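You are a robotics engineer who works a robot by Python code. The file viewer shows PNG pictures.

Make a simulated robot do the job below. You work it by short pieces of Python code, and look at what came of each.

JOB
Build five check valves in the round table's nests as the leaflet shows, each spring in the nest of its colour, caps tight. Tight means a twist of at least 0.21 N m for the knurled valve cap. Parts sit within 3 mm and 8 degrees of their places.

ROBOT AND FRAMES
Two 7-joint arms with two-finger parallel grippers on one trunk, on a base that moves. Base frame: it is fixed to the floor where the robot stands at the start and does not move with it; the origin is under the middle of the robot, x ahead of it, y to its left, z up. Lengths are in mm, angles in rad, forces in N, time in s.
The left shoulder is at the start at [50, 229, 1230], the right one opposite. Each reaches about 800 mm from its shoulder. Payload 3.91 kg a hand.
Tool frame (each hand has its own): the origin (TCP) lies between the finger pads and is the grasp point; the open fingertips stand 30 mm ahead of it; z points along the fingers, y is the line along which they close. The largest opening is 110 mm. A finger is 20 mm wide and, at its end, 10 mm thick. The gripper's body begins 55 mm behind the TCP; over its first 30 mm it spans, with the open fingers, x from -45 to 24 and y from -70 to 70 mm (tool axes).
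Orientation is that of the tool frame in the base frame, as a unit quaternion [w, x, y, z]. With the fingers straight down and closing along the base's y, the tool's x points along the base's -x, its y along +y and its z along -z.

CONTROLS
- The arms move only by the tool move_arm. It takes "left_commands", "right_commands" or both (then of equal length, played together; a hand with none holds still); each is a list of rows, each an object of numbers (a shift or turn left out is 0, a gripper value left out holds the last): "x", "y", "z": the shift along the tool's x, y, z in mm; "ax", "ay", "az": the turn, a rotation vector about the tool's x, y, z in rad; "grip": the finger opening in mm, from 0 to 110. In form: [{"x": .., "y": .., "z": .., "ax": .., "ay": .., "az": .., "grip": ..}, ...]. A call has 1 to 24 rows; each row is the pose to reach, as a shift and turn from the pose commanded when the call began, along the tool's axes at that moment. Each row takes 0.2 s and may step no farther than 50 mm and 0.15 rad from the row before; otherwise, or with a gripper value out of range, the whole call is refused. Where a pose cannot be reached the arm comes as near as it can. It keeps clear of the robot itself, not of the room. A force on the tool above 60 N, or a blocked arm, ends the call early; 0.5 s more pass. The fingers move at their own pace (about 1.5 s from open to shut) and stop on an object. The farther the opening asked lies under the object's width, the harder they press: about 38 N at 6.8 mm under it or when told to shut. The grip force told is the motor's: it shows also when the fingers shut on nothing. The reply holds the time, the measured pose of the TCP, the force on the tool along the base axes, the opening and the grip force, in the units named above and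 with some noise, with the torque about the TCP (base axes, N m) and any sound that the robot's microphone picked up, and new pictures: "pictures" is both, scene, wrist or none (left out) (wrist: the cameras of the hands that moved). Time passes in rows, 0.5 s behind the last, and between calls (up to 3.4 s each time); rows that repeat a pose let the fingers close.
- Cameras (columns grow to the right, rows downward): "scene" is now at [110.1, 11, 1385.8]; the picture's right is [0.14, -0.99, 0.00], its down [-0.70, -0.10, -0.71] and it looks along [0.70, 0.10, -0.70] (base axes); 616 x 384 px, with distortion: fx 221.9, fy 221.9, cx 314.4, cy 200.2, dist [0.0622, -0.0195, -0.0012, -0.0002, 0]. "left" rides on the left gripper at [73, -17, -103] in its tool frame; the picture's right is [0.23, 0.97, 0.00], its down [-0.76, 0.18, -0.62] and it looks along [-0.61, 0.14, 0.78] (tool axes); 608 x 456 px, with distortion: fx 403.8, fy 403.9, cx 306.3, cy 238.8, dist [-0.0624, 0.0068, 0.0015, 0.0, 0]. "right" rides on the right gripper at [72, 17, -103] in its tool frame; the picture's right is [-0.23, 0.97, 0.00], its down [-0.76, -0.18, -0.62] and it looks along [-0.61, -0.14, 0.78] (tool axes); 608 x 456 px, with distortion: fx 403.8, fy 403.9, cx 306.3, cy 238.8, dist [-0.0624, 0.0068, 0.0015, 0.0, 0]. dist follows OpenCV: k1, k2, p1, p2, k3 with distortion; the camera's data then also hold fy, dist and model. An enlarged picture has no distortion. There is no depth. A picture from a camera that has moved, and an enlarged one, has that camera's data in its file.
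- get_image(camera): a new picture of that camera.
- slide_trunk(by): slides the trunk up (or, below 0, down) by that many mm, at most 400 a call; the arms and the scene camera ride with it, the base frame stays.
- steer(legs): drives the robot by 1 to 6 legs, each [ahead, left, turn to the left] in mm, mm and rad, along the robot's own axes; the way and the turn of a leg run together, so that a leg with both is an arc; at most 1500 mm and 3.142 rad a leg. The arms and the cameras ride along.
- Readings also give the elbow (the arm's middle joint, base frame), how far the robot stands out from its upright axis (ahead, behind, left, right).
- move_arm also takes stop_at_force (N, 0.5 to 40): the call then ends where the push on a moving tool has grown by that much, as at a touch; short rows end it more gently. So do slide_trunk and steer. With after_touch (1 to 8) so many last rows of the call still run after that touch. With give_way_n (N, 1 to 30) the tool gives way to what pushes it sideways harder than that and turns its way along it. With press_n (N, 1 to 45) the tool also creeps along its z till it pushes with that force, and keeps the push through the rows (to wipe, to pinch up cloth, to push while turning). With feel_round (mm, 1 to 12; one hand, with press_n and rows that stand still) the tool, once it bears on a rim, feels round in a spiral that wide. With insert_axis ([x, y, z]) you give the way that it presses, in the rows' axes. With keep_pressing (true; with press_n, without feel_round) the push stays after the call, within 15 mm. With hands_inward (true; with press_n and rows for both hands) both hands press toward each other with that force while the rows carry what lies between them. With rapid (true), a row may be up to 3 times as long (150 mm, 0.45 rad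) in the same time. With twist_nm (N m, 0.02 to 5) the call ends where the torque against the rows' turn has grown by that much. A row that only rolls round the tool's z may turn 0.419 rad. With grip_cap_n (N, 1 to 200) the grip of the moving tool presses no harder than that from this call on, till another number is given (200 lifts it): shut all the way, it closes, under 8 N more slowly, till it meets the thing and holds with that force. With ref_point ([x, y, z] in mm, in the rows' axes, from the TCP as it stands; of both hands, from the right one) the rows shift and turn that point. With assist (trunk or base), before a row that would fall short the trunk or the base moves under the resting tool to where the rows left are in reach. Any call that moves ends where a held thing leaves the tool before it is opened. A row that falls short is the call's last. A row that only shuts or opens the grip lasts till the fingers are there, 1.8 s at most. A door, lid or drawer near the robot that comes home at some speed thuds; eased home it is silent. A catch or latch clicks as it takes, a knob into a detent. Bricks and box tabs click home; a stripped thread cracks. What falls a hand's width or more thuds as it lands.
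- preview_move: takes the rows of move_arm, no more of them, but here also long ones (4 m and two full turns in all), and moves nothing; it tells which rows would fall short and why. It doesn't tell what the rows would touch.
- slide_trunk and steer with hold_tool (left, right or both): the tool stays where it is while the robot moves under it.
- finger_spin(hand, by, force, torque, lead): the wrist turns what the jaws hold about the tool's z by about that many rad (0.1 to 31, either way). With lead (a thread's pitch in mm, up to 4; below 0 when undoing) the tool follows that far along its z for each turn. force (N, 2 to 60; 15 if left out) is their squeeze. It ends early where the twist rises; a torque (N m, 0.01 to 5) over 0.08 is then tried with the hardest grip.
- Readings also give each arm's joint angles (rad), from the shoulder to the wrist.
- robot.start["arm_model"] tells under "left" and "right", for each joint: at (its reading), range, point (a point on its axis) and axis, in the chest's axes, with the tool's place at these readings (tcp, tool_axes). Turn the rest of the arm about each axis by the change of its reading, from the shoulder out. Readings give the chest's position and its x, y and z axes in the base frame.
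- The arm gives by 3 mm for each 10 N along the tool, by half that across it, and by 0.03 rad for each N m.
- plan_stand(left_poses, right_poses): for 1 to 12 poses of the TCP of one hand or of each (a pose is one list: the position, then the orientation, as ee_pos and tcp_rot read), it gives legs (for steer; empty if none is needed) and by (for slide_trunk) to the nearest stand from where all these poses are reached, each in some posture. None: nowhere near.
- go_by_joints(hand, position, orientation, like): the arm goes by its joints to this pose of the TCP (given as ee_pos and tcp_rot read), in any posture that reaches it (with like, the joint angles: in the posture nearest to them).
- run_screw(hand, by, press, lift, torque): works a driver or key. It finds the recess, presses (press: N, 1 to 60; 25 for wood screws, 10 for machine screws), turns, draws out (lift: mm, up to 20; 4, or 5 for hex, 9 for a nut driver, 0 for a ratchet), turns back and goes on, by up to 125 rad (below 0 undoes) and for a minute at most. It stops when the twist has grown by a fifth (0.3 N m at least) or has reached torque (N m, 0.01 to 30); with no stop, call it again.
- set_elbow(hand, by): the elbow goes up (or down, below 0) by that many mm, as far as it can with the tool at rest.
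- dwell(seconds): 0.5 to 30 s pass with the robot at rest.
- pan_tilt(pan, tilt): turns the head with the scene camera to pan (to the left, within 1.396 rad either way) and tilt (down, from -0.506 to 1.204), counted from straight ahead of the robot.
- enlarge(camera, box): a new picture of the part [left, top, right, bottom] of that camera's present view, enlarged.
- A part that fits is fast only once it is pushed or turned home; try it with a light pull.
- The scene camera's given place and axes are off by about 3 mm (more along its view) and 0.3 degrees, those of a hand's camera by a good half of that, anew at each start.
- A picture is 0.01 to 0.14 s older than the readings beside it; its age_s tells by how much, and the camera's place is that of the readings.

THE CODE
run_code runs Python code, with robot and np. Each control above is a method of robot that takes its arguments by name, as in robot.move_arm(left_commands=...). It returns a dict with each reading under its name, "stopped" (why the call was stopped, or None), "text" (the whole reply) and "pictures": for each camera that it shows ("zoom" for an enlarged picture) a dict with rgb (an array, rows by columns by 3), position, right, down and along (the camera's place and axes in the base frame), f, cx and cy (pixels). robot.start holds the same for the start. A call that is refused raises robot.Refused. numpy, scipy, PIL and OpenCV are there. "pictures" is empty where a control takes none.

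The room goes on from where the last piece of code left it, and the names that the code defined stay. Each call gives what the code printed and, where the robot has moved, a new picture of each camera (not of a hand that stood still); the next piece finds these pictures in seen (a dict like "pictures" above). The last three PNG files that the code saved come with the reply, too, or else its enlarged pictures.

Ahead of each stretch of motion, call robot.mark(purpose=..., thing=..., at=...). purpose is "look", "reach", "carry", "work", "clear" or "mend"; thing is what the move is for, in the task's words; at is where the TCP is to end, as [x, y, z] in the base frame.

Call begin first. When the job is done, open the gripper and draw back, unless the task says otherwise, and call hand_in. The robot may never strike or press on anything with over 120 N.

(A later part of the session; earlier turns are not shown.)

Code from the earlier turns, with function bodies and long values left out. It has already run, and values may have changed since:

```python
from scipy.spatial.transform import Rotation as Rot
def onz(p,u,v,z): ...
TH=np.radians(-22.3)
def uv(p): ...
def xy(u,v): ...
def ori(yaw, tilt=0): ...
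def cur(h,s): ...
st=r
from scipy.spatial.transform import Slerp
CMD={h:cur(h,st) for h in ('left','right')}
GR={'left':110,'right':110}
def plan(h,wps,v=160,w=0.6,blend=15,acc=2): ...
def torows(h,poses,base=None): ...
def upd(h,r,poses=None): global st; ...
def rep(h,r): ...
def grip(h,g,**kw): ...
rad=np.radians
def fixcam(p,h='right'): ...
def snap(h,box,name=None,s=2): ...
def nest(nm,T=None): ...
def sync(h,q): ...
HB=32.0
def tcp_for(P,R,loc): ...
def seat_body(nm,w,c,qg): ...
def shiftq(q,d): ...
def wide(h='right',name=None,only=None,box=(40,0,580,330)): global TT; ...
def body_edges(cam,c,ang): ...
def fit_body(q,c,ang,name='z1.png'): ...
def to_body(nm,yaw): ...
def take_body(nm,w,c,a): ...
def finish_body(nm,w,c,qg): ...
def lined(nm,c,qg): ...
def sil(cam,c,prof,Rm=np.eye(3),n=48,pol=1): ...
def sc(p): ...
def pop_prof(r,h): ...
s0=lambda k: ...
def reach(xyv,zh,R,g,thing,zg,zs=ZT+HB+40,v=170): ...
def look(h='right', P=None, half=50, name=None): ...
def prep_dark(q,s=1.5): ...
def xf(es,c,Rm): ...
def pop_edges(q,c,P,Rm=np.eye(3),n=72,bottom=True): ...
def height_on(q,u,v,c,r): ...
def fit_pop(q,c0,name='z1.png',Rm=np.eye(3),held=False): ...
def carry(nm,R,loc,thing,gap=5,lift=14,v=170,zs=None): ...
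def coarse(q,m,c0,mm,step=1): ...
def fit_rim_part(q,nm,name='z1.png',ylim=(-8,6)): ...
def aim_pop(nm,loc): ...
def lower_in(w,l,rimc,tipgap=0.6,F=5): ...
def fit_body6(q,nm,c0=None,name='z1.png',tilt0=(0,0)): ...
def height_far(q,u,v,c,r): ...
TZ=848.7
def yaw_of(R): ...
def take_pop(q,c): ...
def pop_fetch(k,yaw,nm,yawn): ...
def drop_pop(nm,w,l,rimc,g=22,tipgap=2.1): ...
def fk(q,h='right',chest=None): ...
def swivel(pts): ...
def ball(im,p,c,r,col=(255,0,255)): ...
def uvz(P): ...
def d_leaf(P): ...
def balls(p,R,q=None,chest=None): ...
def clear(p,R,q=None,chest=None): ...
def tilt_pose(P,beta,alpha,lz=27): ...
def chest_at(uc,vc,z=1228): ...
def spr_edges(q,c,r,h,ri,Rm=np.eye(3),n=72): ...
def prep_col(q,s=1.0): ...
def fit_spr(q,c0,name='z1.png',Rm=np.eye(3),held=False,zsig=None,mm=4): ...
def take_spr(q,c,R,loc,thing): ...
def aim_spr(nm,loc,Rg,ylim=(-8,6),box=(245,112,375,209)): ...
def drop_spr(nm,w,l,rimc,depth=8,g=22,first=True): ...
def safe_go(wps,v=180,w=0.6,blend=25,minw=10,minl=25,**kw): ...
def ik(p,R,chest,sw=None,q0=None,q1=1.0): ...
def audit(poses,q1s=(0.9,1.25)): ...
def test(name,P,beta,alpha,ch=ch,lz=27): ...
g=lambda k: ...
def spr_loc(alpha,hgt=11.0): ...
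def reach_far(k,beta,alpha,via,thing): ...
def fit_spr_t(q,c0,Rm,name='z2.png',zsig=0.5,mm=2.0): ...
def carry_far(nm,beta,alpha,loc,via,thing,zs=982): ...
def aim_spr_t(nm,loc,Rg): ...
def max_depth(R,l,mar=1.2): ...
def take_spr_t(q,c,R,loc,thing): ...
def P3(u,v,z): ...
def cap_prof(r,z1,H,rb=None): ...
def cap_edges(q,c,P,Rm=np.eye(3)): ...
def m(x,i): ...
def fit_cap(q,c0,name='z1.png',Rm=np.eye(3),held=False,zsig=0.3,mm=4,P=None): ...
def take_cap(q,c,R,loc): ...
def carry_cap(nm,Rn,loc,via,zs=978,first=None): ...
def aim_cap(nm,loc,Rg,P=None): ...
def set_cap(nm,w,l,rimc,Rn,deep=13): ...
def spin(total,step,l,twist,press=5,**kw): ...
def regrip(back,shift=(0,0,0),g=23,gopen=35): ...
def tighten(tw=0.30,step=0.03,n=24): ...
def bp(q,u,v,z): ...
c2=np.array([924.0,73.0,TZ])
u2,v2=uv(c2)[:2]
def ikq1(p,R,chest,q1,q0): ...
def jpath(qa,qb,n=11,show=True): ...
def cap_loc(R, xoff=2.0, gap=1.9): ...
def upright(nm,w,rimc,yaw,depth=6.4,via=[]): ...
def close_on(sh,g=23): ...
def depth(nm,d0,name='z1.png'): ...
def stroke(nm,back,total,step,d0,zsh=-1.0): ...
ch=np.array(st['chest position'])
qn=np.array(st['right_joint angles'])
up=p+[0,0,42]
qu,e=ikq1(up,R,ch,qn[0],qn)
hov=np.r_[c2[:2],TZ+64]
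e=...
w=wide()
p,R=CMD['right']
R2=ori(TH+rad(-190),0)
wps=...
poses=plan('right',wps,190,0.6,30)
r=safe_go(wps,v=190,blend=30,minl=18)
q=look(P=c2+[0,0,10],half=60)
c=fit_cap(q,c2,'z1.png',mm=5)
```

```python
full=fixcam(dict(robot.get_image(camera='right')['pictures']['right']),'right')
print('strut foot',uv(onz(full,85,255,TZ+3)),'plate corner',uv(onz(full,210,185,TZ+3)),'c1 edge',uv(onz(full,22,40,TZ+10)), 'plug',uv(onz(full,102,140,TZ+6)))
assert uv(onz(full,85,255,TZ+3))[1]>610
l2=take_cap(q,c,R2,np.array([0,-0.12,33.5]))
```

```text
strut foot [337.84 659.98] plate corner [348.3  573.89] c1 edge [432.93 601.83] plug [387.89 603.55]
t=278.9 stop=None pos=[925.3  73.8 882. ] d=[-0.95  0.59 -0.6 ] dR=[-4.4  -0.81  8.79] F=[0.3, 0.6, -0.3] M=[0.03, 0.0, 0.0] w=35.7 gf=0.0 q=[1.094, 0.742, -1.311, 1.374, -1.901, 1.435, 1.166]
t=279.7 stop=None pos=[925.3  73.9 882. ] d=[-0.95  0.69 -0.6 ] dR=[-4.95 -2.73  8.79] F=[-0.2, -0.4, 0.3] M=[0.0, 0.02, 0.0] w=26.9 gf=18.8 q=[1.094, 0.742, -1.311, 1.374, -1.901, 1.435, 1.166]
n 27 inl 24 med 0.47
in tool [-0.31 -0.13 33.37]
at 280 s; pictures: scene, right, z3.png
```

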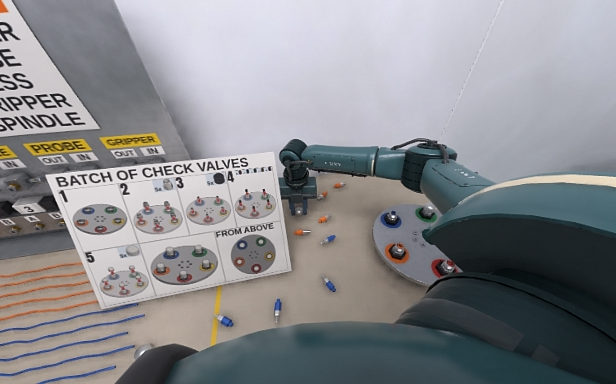

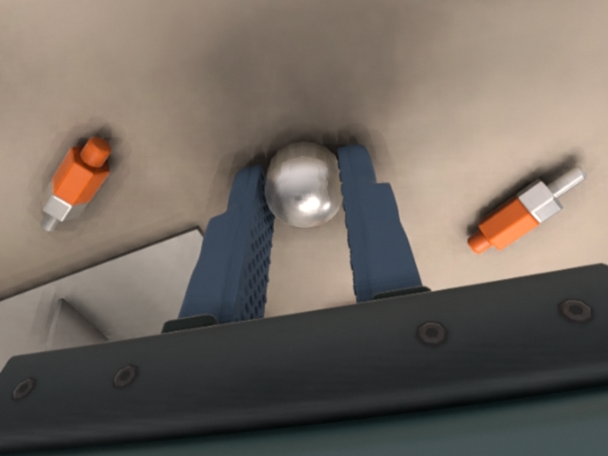

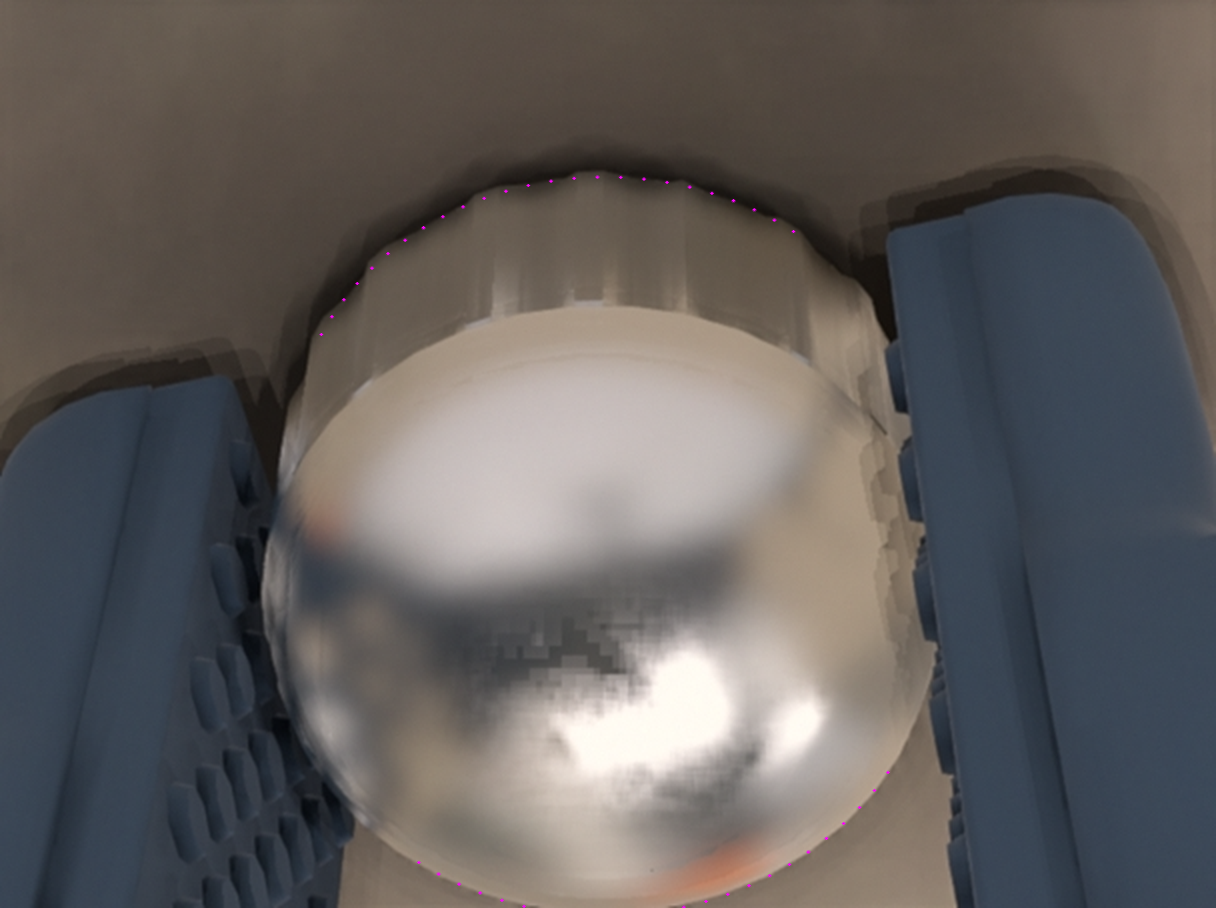

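```python
RO=ori(TH+rad(-30),0); print(uv(nest('O')))
hovO=tcp_for(nest('O')+[0,0,HB+6],RO,l2); p,R=CMD['right']; uo,vo=uv(nest('O'))
wps=[(p+np.r_[xy(0,-6)-xy(0,0),26],None,None,80),(P3(345,450,965),ori(TH+rad(-165),0)),(P3(240,400,985),ori(TH+rad(-95),0)),(np.r_[hovO[:2],979],ori(TH+rad(-40),0)),(hovO,RO,None,50)]
robot.mark(purpose='carry',thing='valve cap onto the orange valve',at=list(hovO-[0,0,12]))
r=safe_go(wps,v=190,w=0.7,blend=25,minl=18)
w,l,rimc=aim_cap('O',l2,R2)
```

```text
[132.35 307.08]
audit n=24 wall=65 leaf=27@1 ikerr=0.0 J4 1.38..2.43 J5 -2.10 J6 1.18..1.74 J7 -1.60..1.10 end [ 0.9   1.85 -1.32  2.42 -1.76  1.18 -1.6 ] 19
audit n=24 wall=65 leaf=27@1 ikerr=0.0 J4 1.38..2.43 J5 -1.79 J6 1.27..1.52 J7 -1.62..1.20 end [ 1.25  1.84 -1.62  2.42 -1.79  1.27 -1.62] 13
t=284.9 stop=None pos=[635.6 -43.1 961.2] d=[-2.28 -1.31 -0.97] dR=[-5.36 -1.83  3.41] F=[-0.2, 0.1, -0.5] M=[0.0, -0.01, 0.0] w=26.8 gf=18.6 q=[1.019, 1.848, -1.429, 2.423, -1.782, 1.208, -1.607]
n 215 inl 211 med 0.16
shift [ 0.45  0.56 -0.61] phi 13.52 tp [637.09 -42.52 961.05] vs cmd [-0.8  -0.73 -1.12]
n 30 inl 30 med 0.05
n 23 inl 16 med 0.46
body-nest [ 0.21 -0.4  32.  ] 0.1 in tool [-0.27 -0.4  33.65] err [ 1.31  0.65 -4.6 ]
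at 285 s; pictures: scene, right, z1.png, z2.png
```

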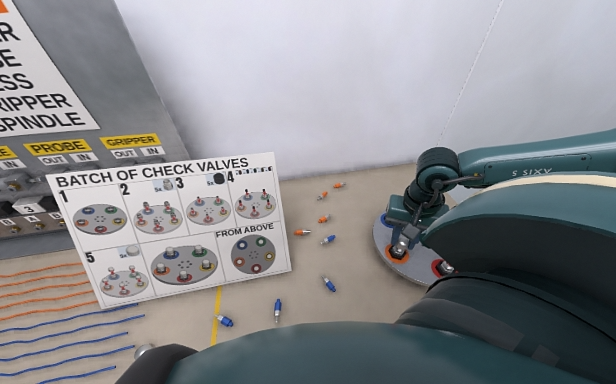

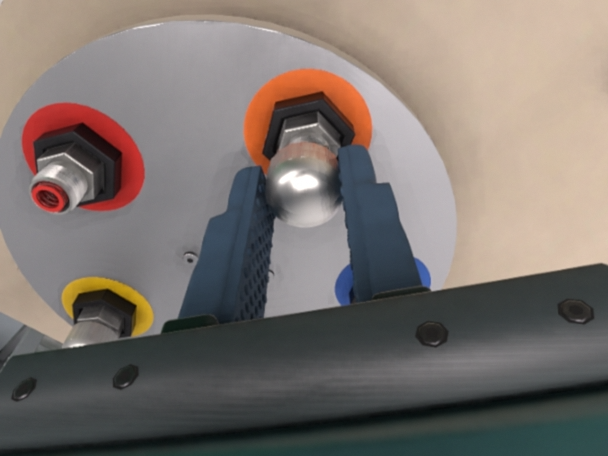

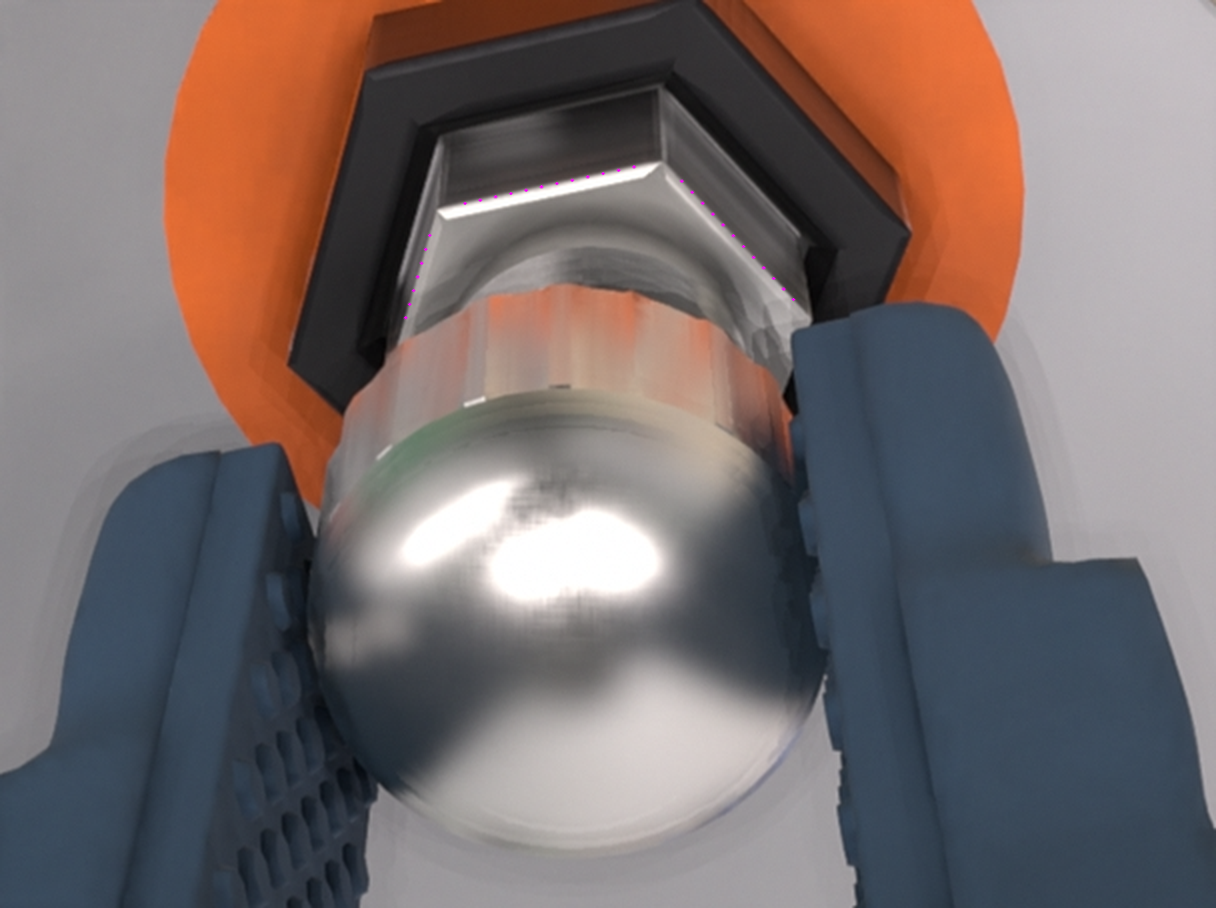

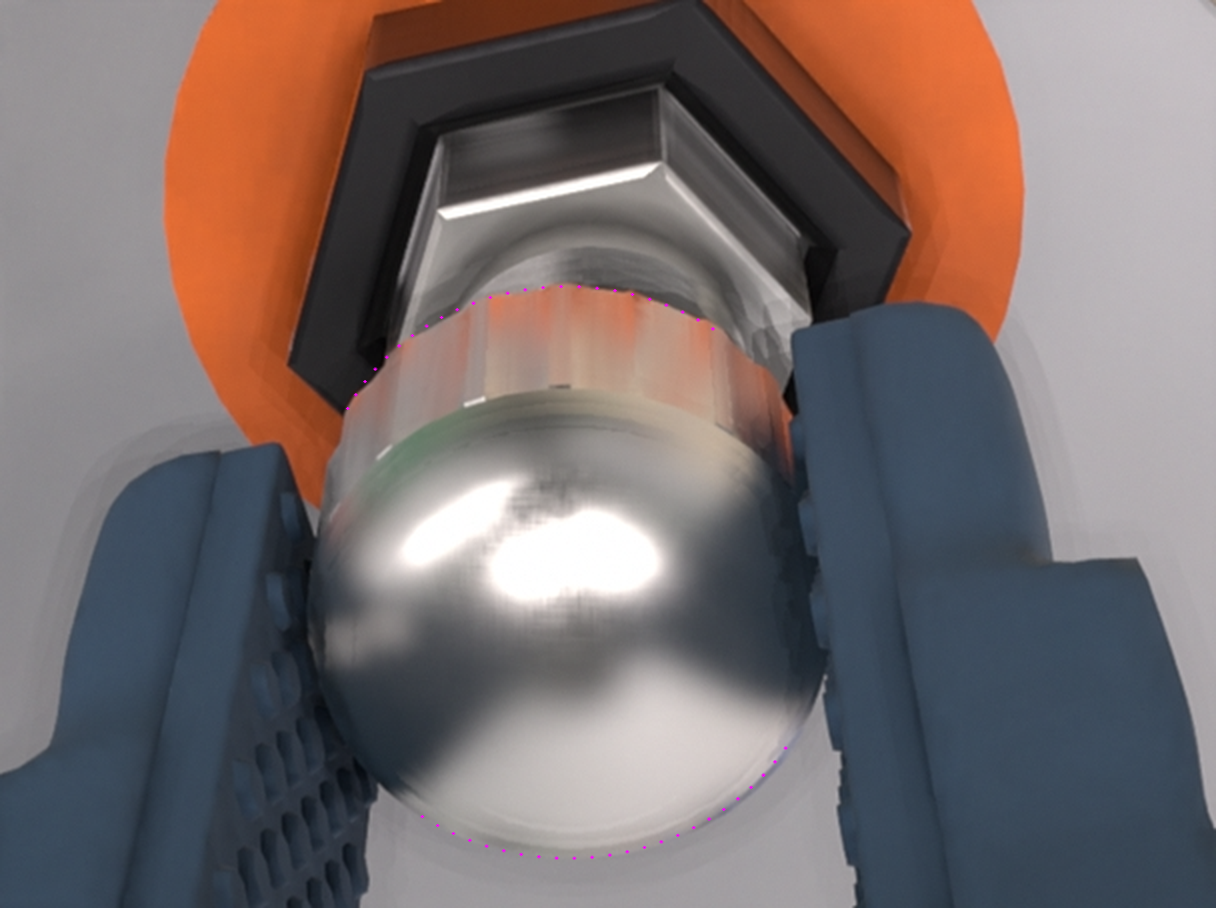

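```python
lm=np.array([-0.25,-0.15,33.5])
r,w,err=set_cap('O',w,lm,rimc,RO)
q=shiftq(snap('right',(220,100,400,235),'z1.png'),w['d'])
```

```text
t=287.4 stop=stopped in row 10 (right hand): the force on the tool changed by as much as was asked; the commanded pose now lies on the row's line, as far along as the tool got pos=[638.6 -43.1 950.4] d=[0. 0. 0.] dR=[0. 0. 0.] F=[0.5, -0.2, 0.2] M=[0.01, -0.01, -0.01] w=26.8 gf=18.4 q=[0.997, 1.826, -1.45, 2.407, -1.82, 1.178, -1.588]
n 187 inl 176 med 0.16
shift [-0.07 -0.71 -0.64] phi 13.58 tp [638.33 -42.16 949.22] vs cmd [-0.27  0.94 -1.18]
cap below rim [-0.13  0.17  7.08]
at 287 s; pictures: scene, right, z1.png
```

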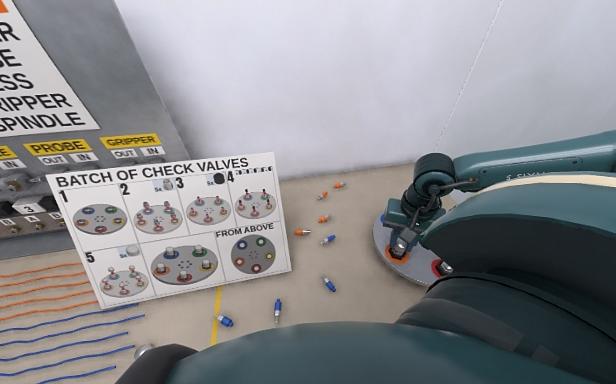

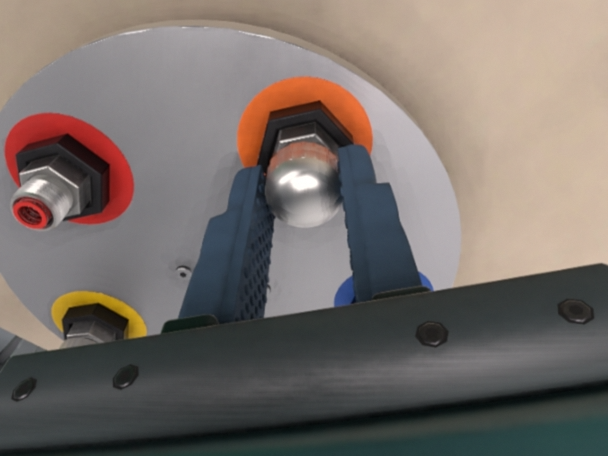

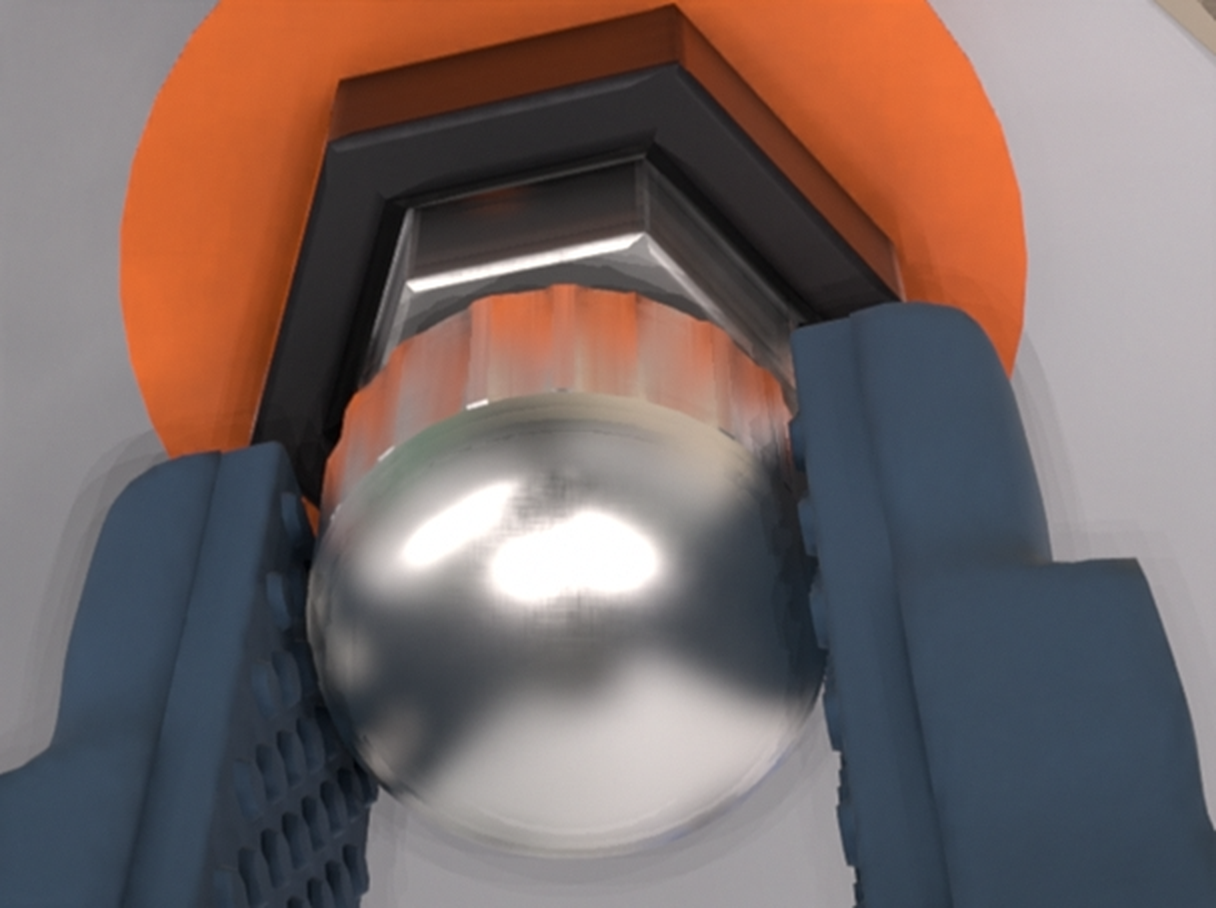

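```python
print(st['right joints allow a turn about the tool\'s z of'])
robot.mark(purpose='work',thing='screw the cap onto the orange valve',at=list(nest('O')+[0,0,54]))
z0=w['tp'][2]
r=spin(4.5,0.225,lm,0.12)
w,ln=depth('O',7.6); print('sank',z0-w['tp'][2])
```

```text
[4.538, -1.396]
t=291.8 stop=None pos=[638.2 -41.7 949.5] d=[0. 0. 0.] dR=[0. 0. 0.] F=[-0.6, 1.8, 6.1] M=[0.03, 0.06, 0.03] w=26.8 gf=18.8 q=[0.977, 1.824, -1.44, 2.398, -1.808, 1.166, 2.901]
rolled 4.49
n 107 inl 104 med 0.13
shift [-1.01  0.65 -0.21] phi 13.44 tp [638.32 -41.94 948.22] vs cmd [ 0.12 -0.24 -1.28]
n 39 inl 29 med 0.78
depth 7.75 on axis 7.01 off [0.26 0.37] axis in tool [ 0.33 -0.14 33.02] yaw 49.9
sank 0.9970037692004325
at 292 s; pictures: scene, right, z1.png
```

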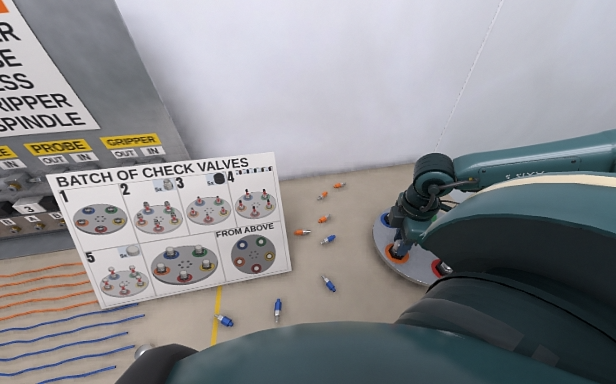

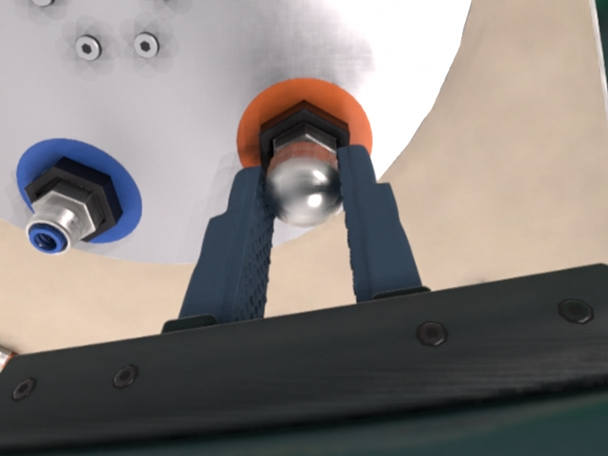

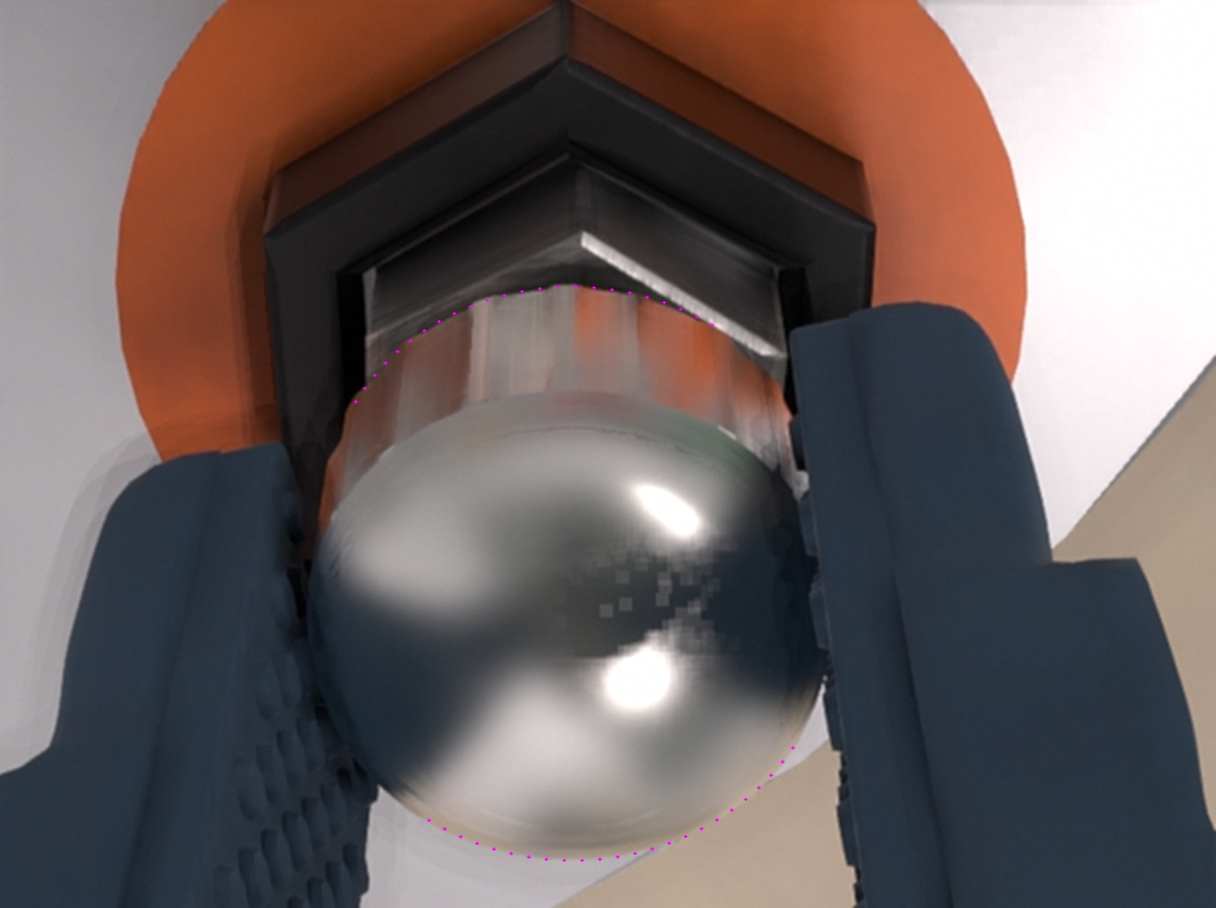

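```python
r=stroke('O',5.6,5.5,0.30,7.6,zsh=-1.6)
if not r['stopped']: r=stroke('O',5.5,5.5,0.30,8.9,zsh=-0.3*max(st['right_ft_force'][2],3)-0.2)
w,ln=depth('O',10.2)
```

```text
t=296.1 stop=None pos=[639.5 -43.7 948.1] d=[0. 0. 0.] dR=[0. 0. 0.] F=[-0.2, 1.2, -0.2] M=[0.0, 0.0, -0.01] w=34.5 gf=0.0 q=[0.754, 1.84, -1.251, 2.398, -1.796, 1.105, -2.688]
n 97 inl 92 med 0.14
shift [-0.75 -0.26 -0.91] phi 13.61 tp [638.08 -42.96 948.34] vs cmd [-1.42  0.74  0.24]
axis in tool [ 0.06  0.78 33.14]
t=297.1 stop=None pos=[636.9 -41.8 949.6] d=[0. 0. 0.] dR=[0. 0. 0.] F=[0.2, 0.5, -0.1] M=[0.05, 0.0, -0.01] w=27.2 gf=22.5 q=[0.754, 1.841, -1.251, 2.403, -1.801, 1.101, -2.679]
t=301.4 stop=None pos=[637.4 -41.9 947.2] d=[0. 0. 0.] dR=[0. 0. 0.] F=[0.3, 0.4, 5.0] M=[0.09, 0.06, 0.03] w=27.2 gf=22.4 q=[0.799, 1.829, -1.293, 2.402, -1.815, 1.122, 2.827]
rolled 5.51
t=305.7 stop=None pos=[639.9 -43.1 947.2] d=[0. 0. 0.] dR=[0. 0. 0.] F=[-0.3, 0.1, 0.8] M=[-0.04, 0.0, -0.01] w=35.2 gf=0.0 q=[0.534, 1.866, -1.072, 2.402, -1.791, 1.033, -2.66]
n 98 inl 91 med 0.13
shift [ 0.27  0.72 -0.38] phi 13.5 tp [638.37 -42.31 947.21] vs cmd [-1.53  0.79  0.01]
axis in tool [ 0.32  0.25 33.31]
t=306.4 stop=None pos=[639.7 -42.9 947.3] d=[0. 0. 0.] dR=[0. 0. 0.] F=[0.4, 0.6, 0.5] M=[-0.01, -0.01, 0.03] w=26.9 gf=21.8 q=[0.534, 1.866, -1.072, 2.402, -1.789, 1.033, -2.662]
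t=310.8 stop=None pos=[638.2 -41.1 944.4] d=[0. 0. 0.] dR=[0. 0. 0.] F=[0.8, 0.0, 3.4] M=[-0.01, 0.01, 0.04] w=26.7 gf=21.5 q=[0.66, 1.841, -1.18, 2.4, -1.805, 1.077, 2.838]
rolled 5.5
n 101 inl 98 med 0.14
shift [0.09 0.48 0.41] phi 13.45 tp [638.13 -41.99 945.81] vs cmd [-0.07 -0.89  1.41]
n 35 inl 24 med 0.57
depth 10.58 on axis 9.4 off [0.39 0.58] axis in tool [ 0.11 -0.12 33.21] yaw 55.5
at 311 s; pictures: scene, right, z1.png
```

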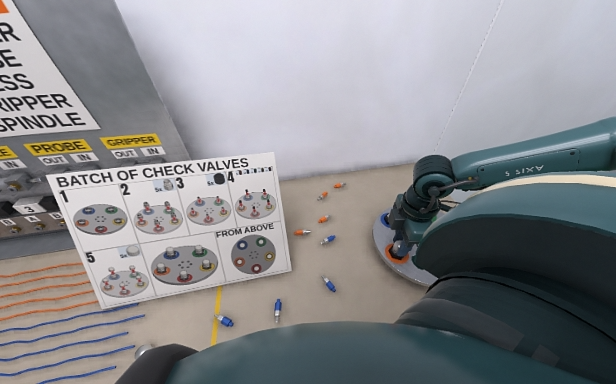

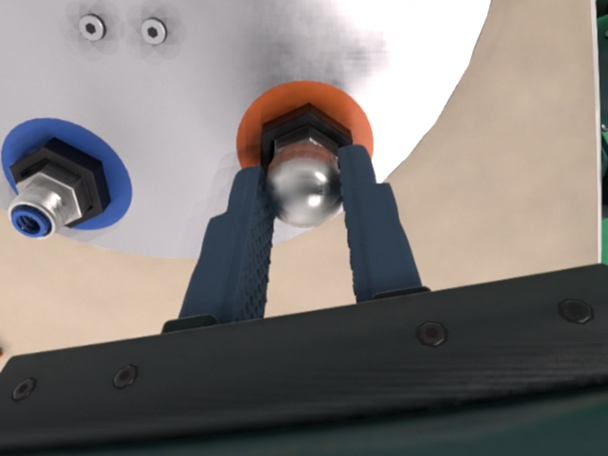

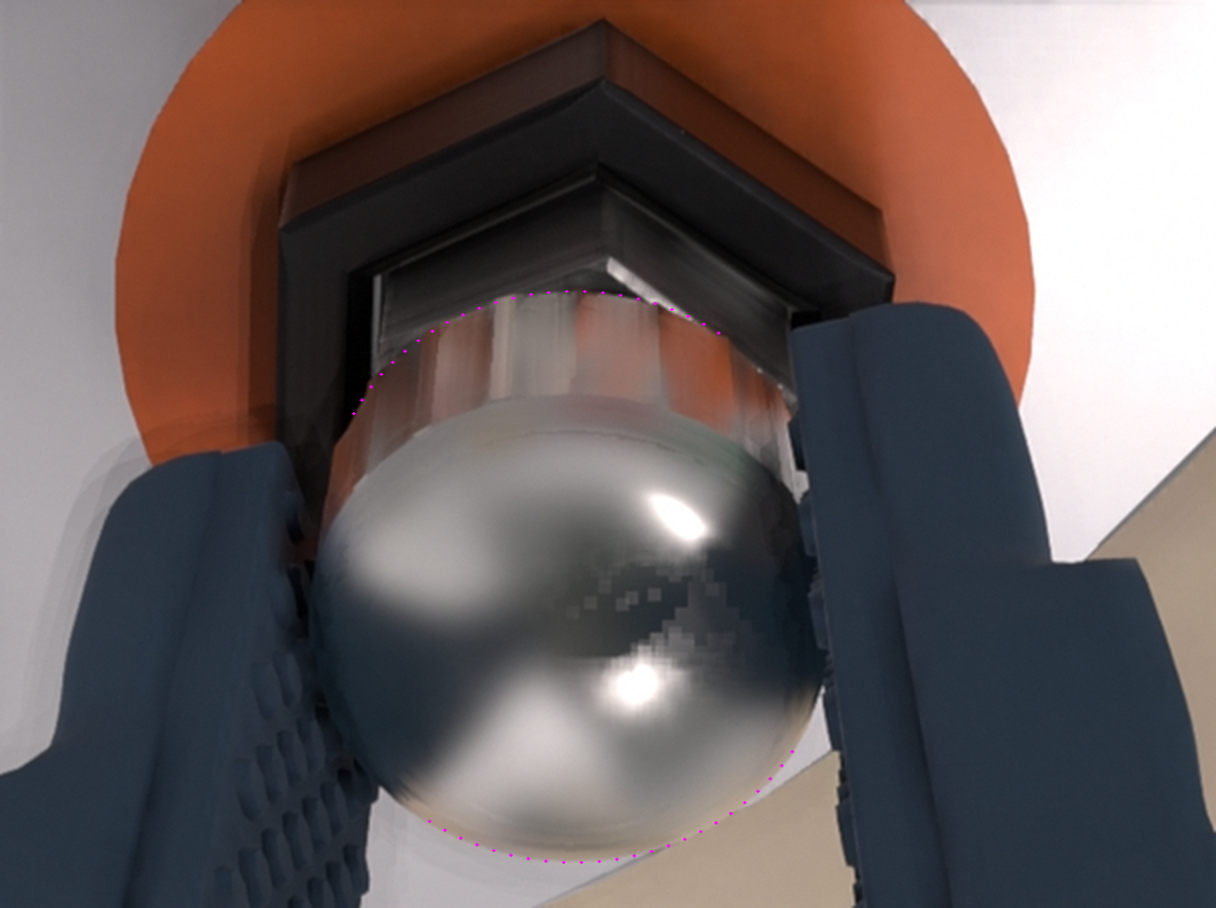

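```python
def finish(nm,back,done,zsh):
    r=stroke(nm,back,18.85-done,0.25,10.2,zsh=zsh)
    for k in range(3):
        m0=st['right_wrist_torque'][2]; r=tighten(float(np.clip(0.31-m0,0.2,0.39)),step=0.04)
        if r['stopped']: break
    return r
r=finish('O',5.5,15.5,-1.1)
w,ln=depth('O',11.0)
```

```text
t=314.6 stop=None pos=[639.1 -42.4 947.2] d=[0. 0. 0.] dR=[0. 0. 0.] F=[0.0, -0.1, 0.8] M=[-0.02, 0.02, 0.01] w=34.7 gf=0.1 q=[0.382, 1.887, -0.955, 2.4, -1.791, 0.983, -2.639]
n 91 inl 87 med 0.15
shift [0.14 1.28 0.02] phi 13.52 tp [638.5  -42.39 945.63] vs cmd [-0.6   0.01 -1.57]
axis in tool [ 0.5   0.48 33.03]
t=315.4 stop=None pos=[638.7 -42.  947.2] d=[0. 0. 0.] dR=[0. 0. 0.] F=[0.2, -0.5, 0.8] M=[0.0, -0.04, 0.04] w=27.2 gf=22.1 q=[0.382, 1.887, -0.955, 2.402, -1.791, 0.981, -2.639]
t=318.6 stop=None pos=[637.1 -41.9 945.3] d=[0. 0. 0.] dR=[0. 0. 0.] F=[-1.2, 0.6, 2.7] M=[0.01, -0.01, 0.07] w=27.3 gf=21.3 q=[0.501, 1.857, -1.049, 2.395, -1.792, 1.033, 0.695]
rolled 3.33
t=323.4 stop=stopped in row 17 (right hand): the torque grew by the amount asked; the commanded pose is now the measured one pos=[638.3 -43.6 943.9] d=[0. 0. 0.] dR=[0. 0. 0.] F=[-0.7, -0.5, 0.7] M=[-0.03, 0.03, -0.03] w=26.8 gf=20.1 q=[0.522, 1.855, -1.07, 2.4, -1.812, 1.035, 1.354]
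turned 0.65 M0 0.07 []
n 108 inl 106 med 0.15
shift [ 0.89  0.24 -0.06] phi 13.55 tp [638.47 -42.56 944.12] vs cmd [0.17 1.04 0.22]
n 39 inl 34 med 0.32
depth 11.37 on axis 10.05 off [-0.72  0.39] axis in tool [-0.78 -0.12 32.32] yaw 141.6
at 323 s; pictures: scene, right, z1.png
```

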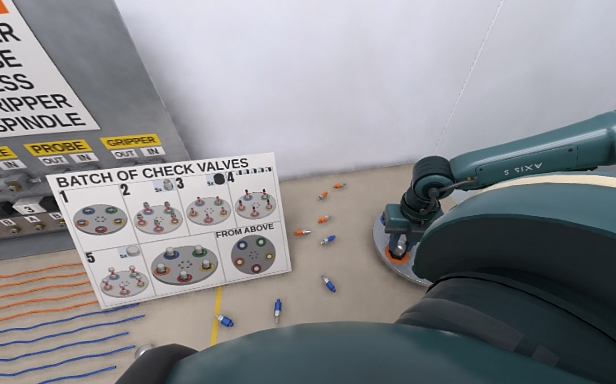

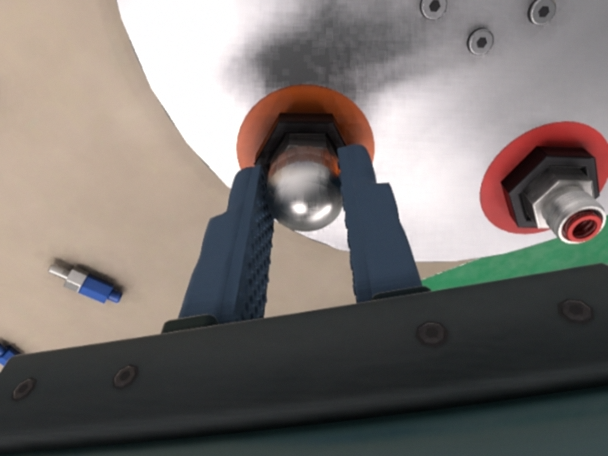

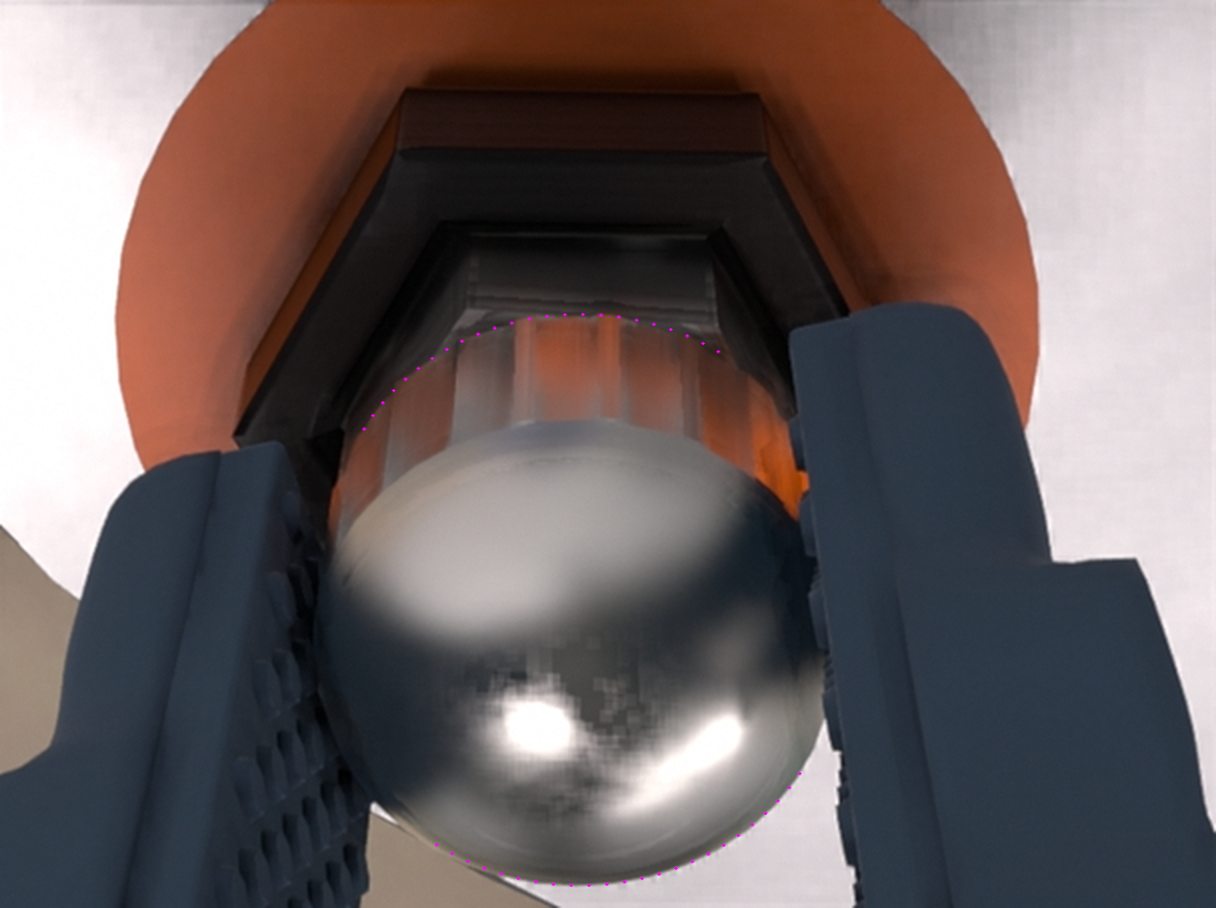

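```python
ch=np.array(st['chest position']); c1=np.r_[xy(440,613),TZ]; print(c1, st['right_elbow'])
for b_,a_ in ((-120,-12),(-120,-16),(-120,-20),(-130,-16),(-110,-16),(-140,-16),(-100,-16)):
    test('c1',c1+[0,0,8],b_,a_,ch)
R1=ori(TH+rad(-120),rad(-18)); L1=cap_loc(R1); b=tcp_for(c1,R1,L1); t=b-R1[:,2]*28; print(L1,b)
sync('right',w); p,R=CMD['right']; GR['right']=36
wps=[(p+[0,0,44],None,36,90),(P3(290,390,985),ori(TH+rad(-160),rad(-6))),(P3(420,510,965),ori(TH+rad(-125),rad(-16))),(t-R1[:,2]*28,R1,None,130),(t,None,None,60)]
poses=plan('right',wps,190,0.6,30); print(audit(poses),len(poses)); GR['right']=23
print(robot.preview_move(right_commands=torows('right',poses[::2]+[(t,R1,36),(b,R1,36)]))['text'])
print(robot.preview_move(right_commands=torows('right',poses[-23:]+[(b,R1,36)]))['text'])
```

```text
[1038.7   124.19  848.7 ] [431.2, -185.8, 1292.5]
c1     b=-120 a=-12 err=  0.0 q=[ 1.    0.34 -0.78  0.85 -2.26  1.39 -0.38] wall=  25 leaf=  34 
c1     b=-120 a=-16 err=  0.0 q=[ 1.    0.42 -0.9   0.94 -2.13  1.29 -0.33] wall=  30 leaf=  44 
c1     b=-120 a=-20 err=  0.0 q=[ 1.    0.49 -0.99  1.01 -2.04  1.19 -0.3 ] wall=  33 leaf=  53 
c1     b=-130 a=-16 err=  0.0 q=[ 1.    0.43 -0.94  0.98 -2.16  1.28 -0.1 ] wall=  26 leaf=  38 
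c1     b=-110 a=-16 err=  0.0 q=[ 1.    0.39 -0.84  0.87 -2.13  1.33 -0.57] wall=  25 leaf=  48 
c1     b=-140 a=-16 err=  0.0 q=[ 1.    0.44 -0.97  1.01 -2.21  1.28  0.12] wall=  23 leaf=  31 
c1     b=-100 a=-16 err=  0.0 q=[ 1.    0.34 -0.73  0.79 -2.17  1.38 -0.81] wall=  22 leaf=  48 
[-4.59 -0.12 34.96] [1033.68  120.16  883.36]
audit n=20 wall=35 leaf=41@17 ikerr=0.0 J4 1.07..2.43 J5 -2.31 J6 1.16..1.53 J7 -0.36..1.32 end [ 0.9   0.4  -0.63  1.07 -2.31  1.43 -0.36] -47
audit n=20 wall=35 leaf=47@18 ikerr=0.0 J4 1.07..2.43 J5 -1.83 J6 1.10..1.40 J7 -0.20..1.29 end [ 1.25  0.58 -1.44  1.07 -1.72  1.1  -0.2 ] -6
[34.91 40.79] 20
every row is in reach
every row is in reach
at 323 s; pictures: scene
```

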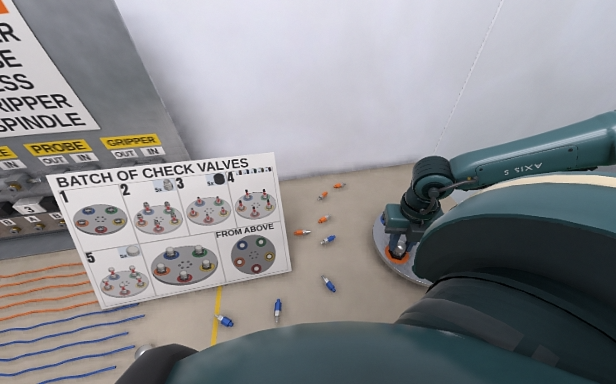

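```python
def minnorm(q,poses,p0R0,sub=3):
    out=[]; q=q.copy(); pa,Ra=p0R0
    for p,R,g in poses:
        sl=Slerp([0,1],Rot.from_matrix([Ra,R]))
        for s in np.linspace(0,1,sub+1)[1:]:
            pt=pa+(p-pa)*s; Rt=sl(s).as_matrix()
            for it in range(3):
                pts,axs,tp,tR=fk(q,chest=ch); J=np.r_[np.cross(axs,tp-pts).T/1000,axs.T*0.3]
                e=np.r_[(pt-tp)/1000,0.3*Rot.from_matrix(Rt@tR.T).as_rotvec()]
                q=q+J.T@np.linalg.solve(J@J.T+1e-6*np.eye(6),e)
        pa,Ra=p,R; out.append(np.r_[q,clear(p,R,q,ch)])
    return np.array(out)
o=minnorm(np.array(st['right_joint angles']),poses+[(b,R1,36)],CMD['right']); print(o[::2].round(2)); print(o[-1])
for q1 in (0.75,0.8,0.85,0.9,1.0):
    qq,e=ikq1(b,R1,ch,q1,np.array([0.9,0.4,-0.63,1.07,-2.31,1.43,-0.36])); print(q1,qq,round(e,1),np.round(clear(b,R1,qq,ch)))
```

```text
[[  0.53   1.87  -1.05   2.41  -1.78   1.05   1.35 290.84 210.68]
 [  0.59   1.9   -0.96   2.42  -1.66   1.14   1.3  282.3  208.45]
 [  0.59   1.68  -0.83   2.29  -1.7    1.31   1.1  231.32 167.6 ]
 [  0.66   1.41  -0.77   2.1   -1.79   1.49   0.84 176.48 128.93]
 [  0.77   1.19  -0.79   1.9   -1.88   1.56   0.55 129.17  97.82]
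 [  0.86   1.01  -0.83   1.7   -1.95   1.54   0.27  92.06  75.43]
 [  0.96   0.84  -0.87   1.46  -1.98   1.48  -0.05  57.38  78.48]
 [  1.01   0.69  -0.9    1.29  -2.     1.42  -0.19  43.    67.32]
 [  1.03   0.57  -0.93   1.17  -2.03   1.37  -0.23  39.93  50.59]
 [  1.03   0.52  -0.95   1.09  -2.05   1.31  -0.26  35.82  45.28]
 [  1.01   0.45  -0.96   0.96  -2.07   1.24  -0.31  30.58  47.43]]
[ 1.01  0.45 -0.96  0.96 -2.07  1.24 -0.31 30.58 47.43]
0.75 [ 0.75  0.06 -0.    1.04 -2.9   1.52 -0.67] 8.8 [31. 18.]
0.8 [ 0.8   0.06 -0.    0.96 -2.9   1.52 -0.68] 0.1 [31. 17.]
0.85 [ 0.85  0.28 -0.45  0.96 -2.49  1.42 -0.47] 0.0 [31. 38.]
0.9 [ 0.9   0.35 -0.64  0.96 -2.32  1.36 -0.4 ] 0.0 [31. 43.]
1.0 [ 1.    0.45 -0.93  0.96 -2.09  1.25 -0.32] 0.0 [31. 47.]
at 323 s; pictures: none, as the robot has not moved
```

```python
robot.mark(purpose='clear',thing='capped orange valve',at=list(p+[0,0,44]))
r=grip('right',36); CMD['right']=(p,R)
robot.mark(purpose='reach',thing='valve cap behind the leaflet',at=list(b))
r=safe_go(wps,v=190,blend=30)
print(clear(*cur('right',r),np.array(r['right_joint angles']),np.array(r['chest position'])), r['right_elbow'])
q=look(P=c1+[0,0,10],half=65); c=fit_cap(q,c1,'z1.png',P=[14.14,11,22.5,13.96],mm=6); print(c,uv(c),q['tR'].T@(c-q['tp']))
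snap('scene',(230,100,390,220),'z2.png');
```

```text
t=324.0 stop=None pos=[638.3 -43.6 943.9] d=[-0.17 -1.04 -0.22] dR=[-1.53 -0.69  1.49] F=[0.7, -0.5, 1.4] M=[0.01, 0.01, -0.01] w=35.5 gf=0.1 q=[0.522, 1.854, -1.07, 2.4, -1.81, 1.035, 1.354]
audit n=20 wall=35 leaf=41@17 ikerr=0.0 J4 1.07..2.43 J5 -2.31 J6 1.16..1.53 J7 -0.36..1.32 end [ 0.9   0.4  -0.63  1.07 -2.31  1.43 -0.36] -47
audit n=20 wall=35 leaf=47@18 ikerr=0.0 J4 1.07..2.43 J5 -1.83 J6 1.10..1.40 J7 -0.20..1.30 end [ 1.25  0.58 -1.44  1.07 -1.72  1.1  -0.2 ] -6
t=328.4 stop=None pos=[1028.   116.6  909.4] d=[ 1.17  1.73 -0.59] dR=[-4.04  0.57  3.63] F=[0.3, 0.3, -0.4] M=[-0.01, 0.0, 0.02] w=35.5 gf=0.2 q=[1.019, 0.504, -0.944, 1.07, -2.066, 1.307, -0.269]
(np.float64(34.43347150492542), np.float64(44.633189554397646)) [697.2, -20.9, 1087.2]
n 75 inl 75 med 0.13
[1042.8   123.43  848.51] [444.09 613.85] [-2.37  3.4  63.57]
at 328 s; pictures: scene, right, z1.png, z2.png
```

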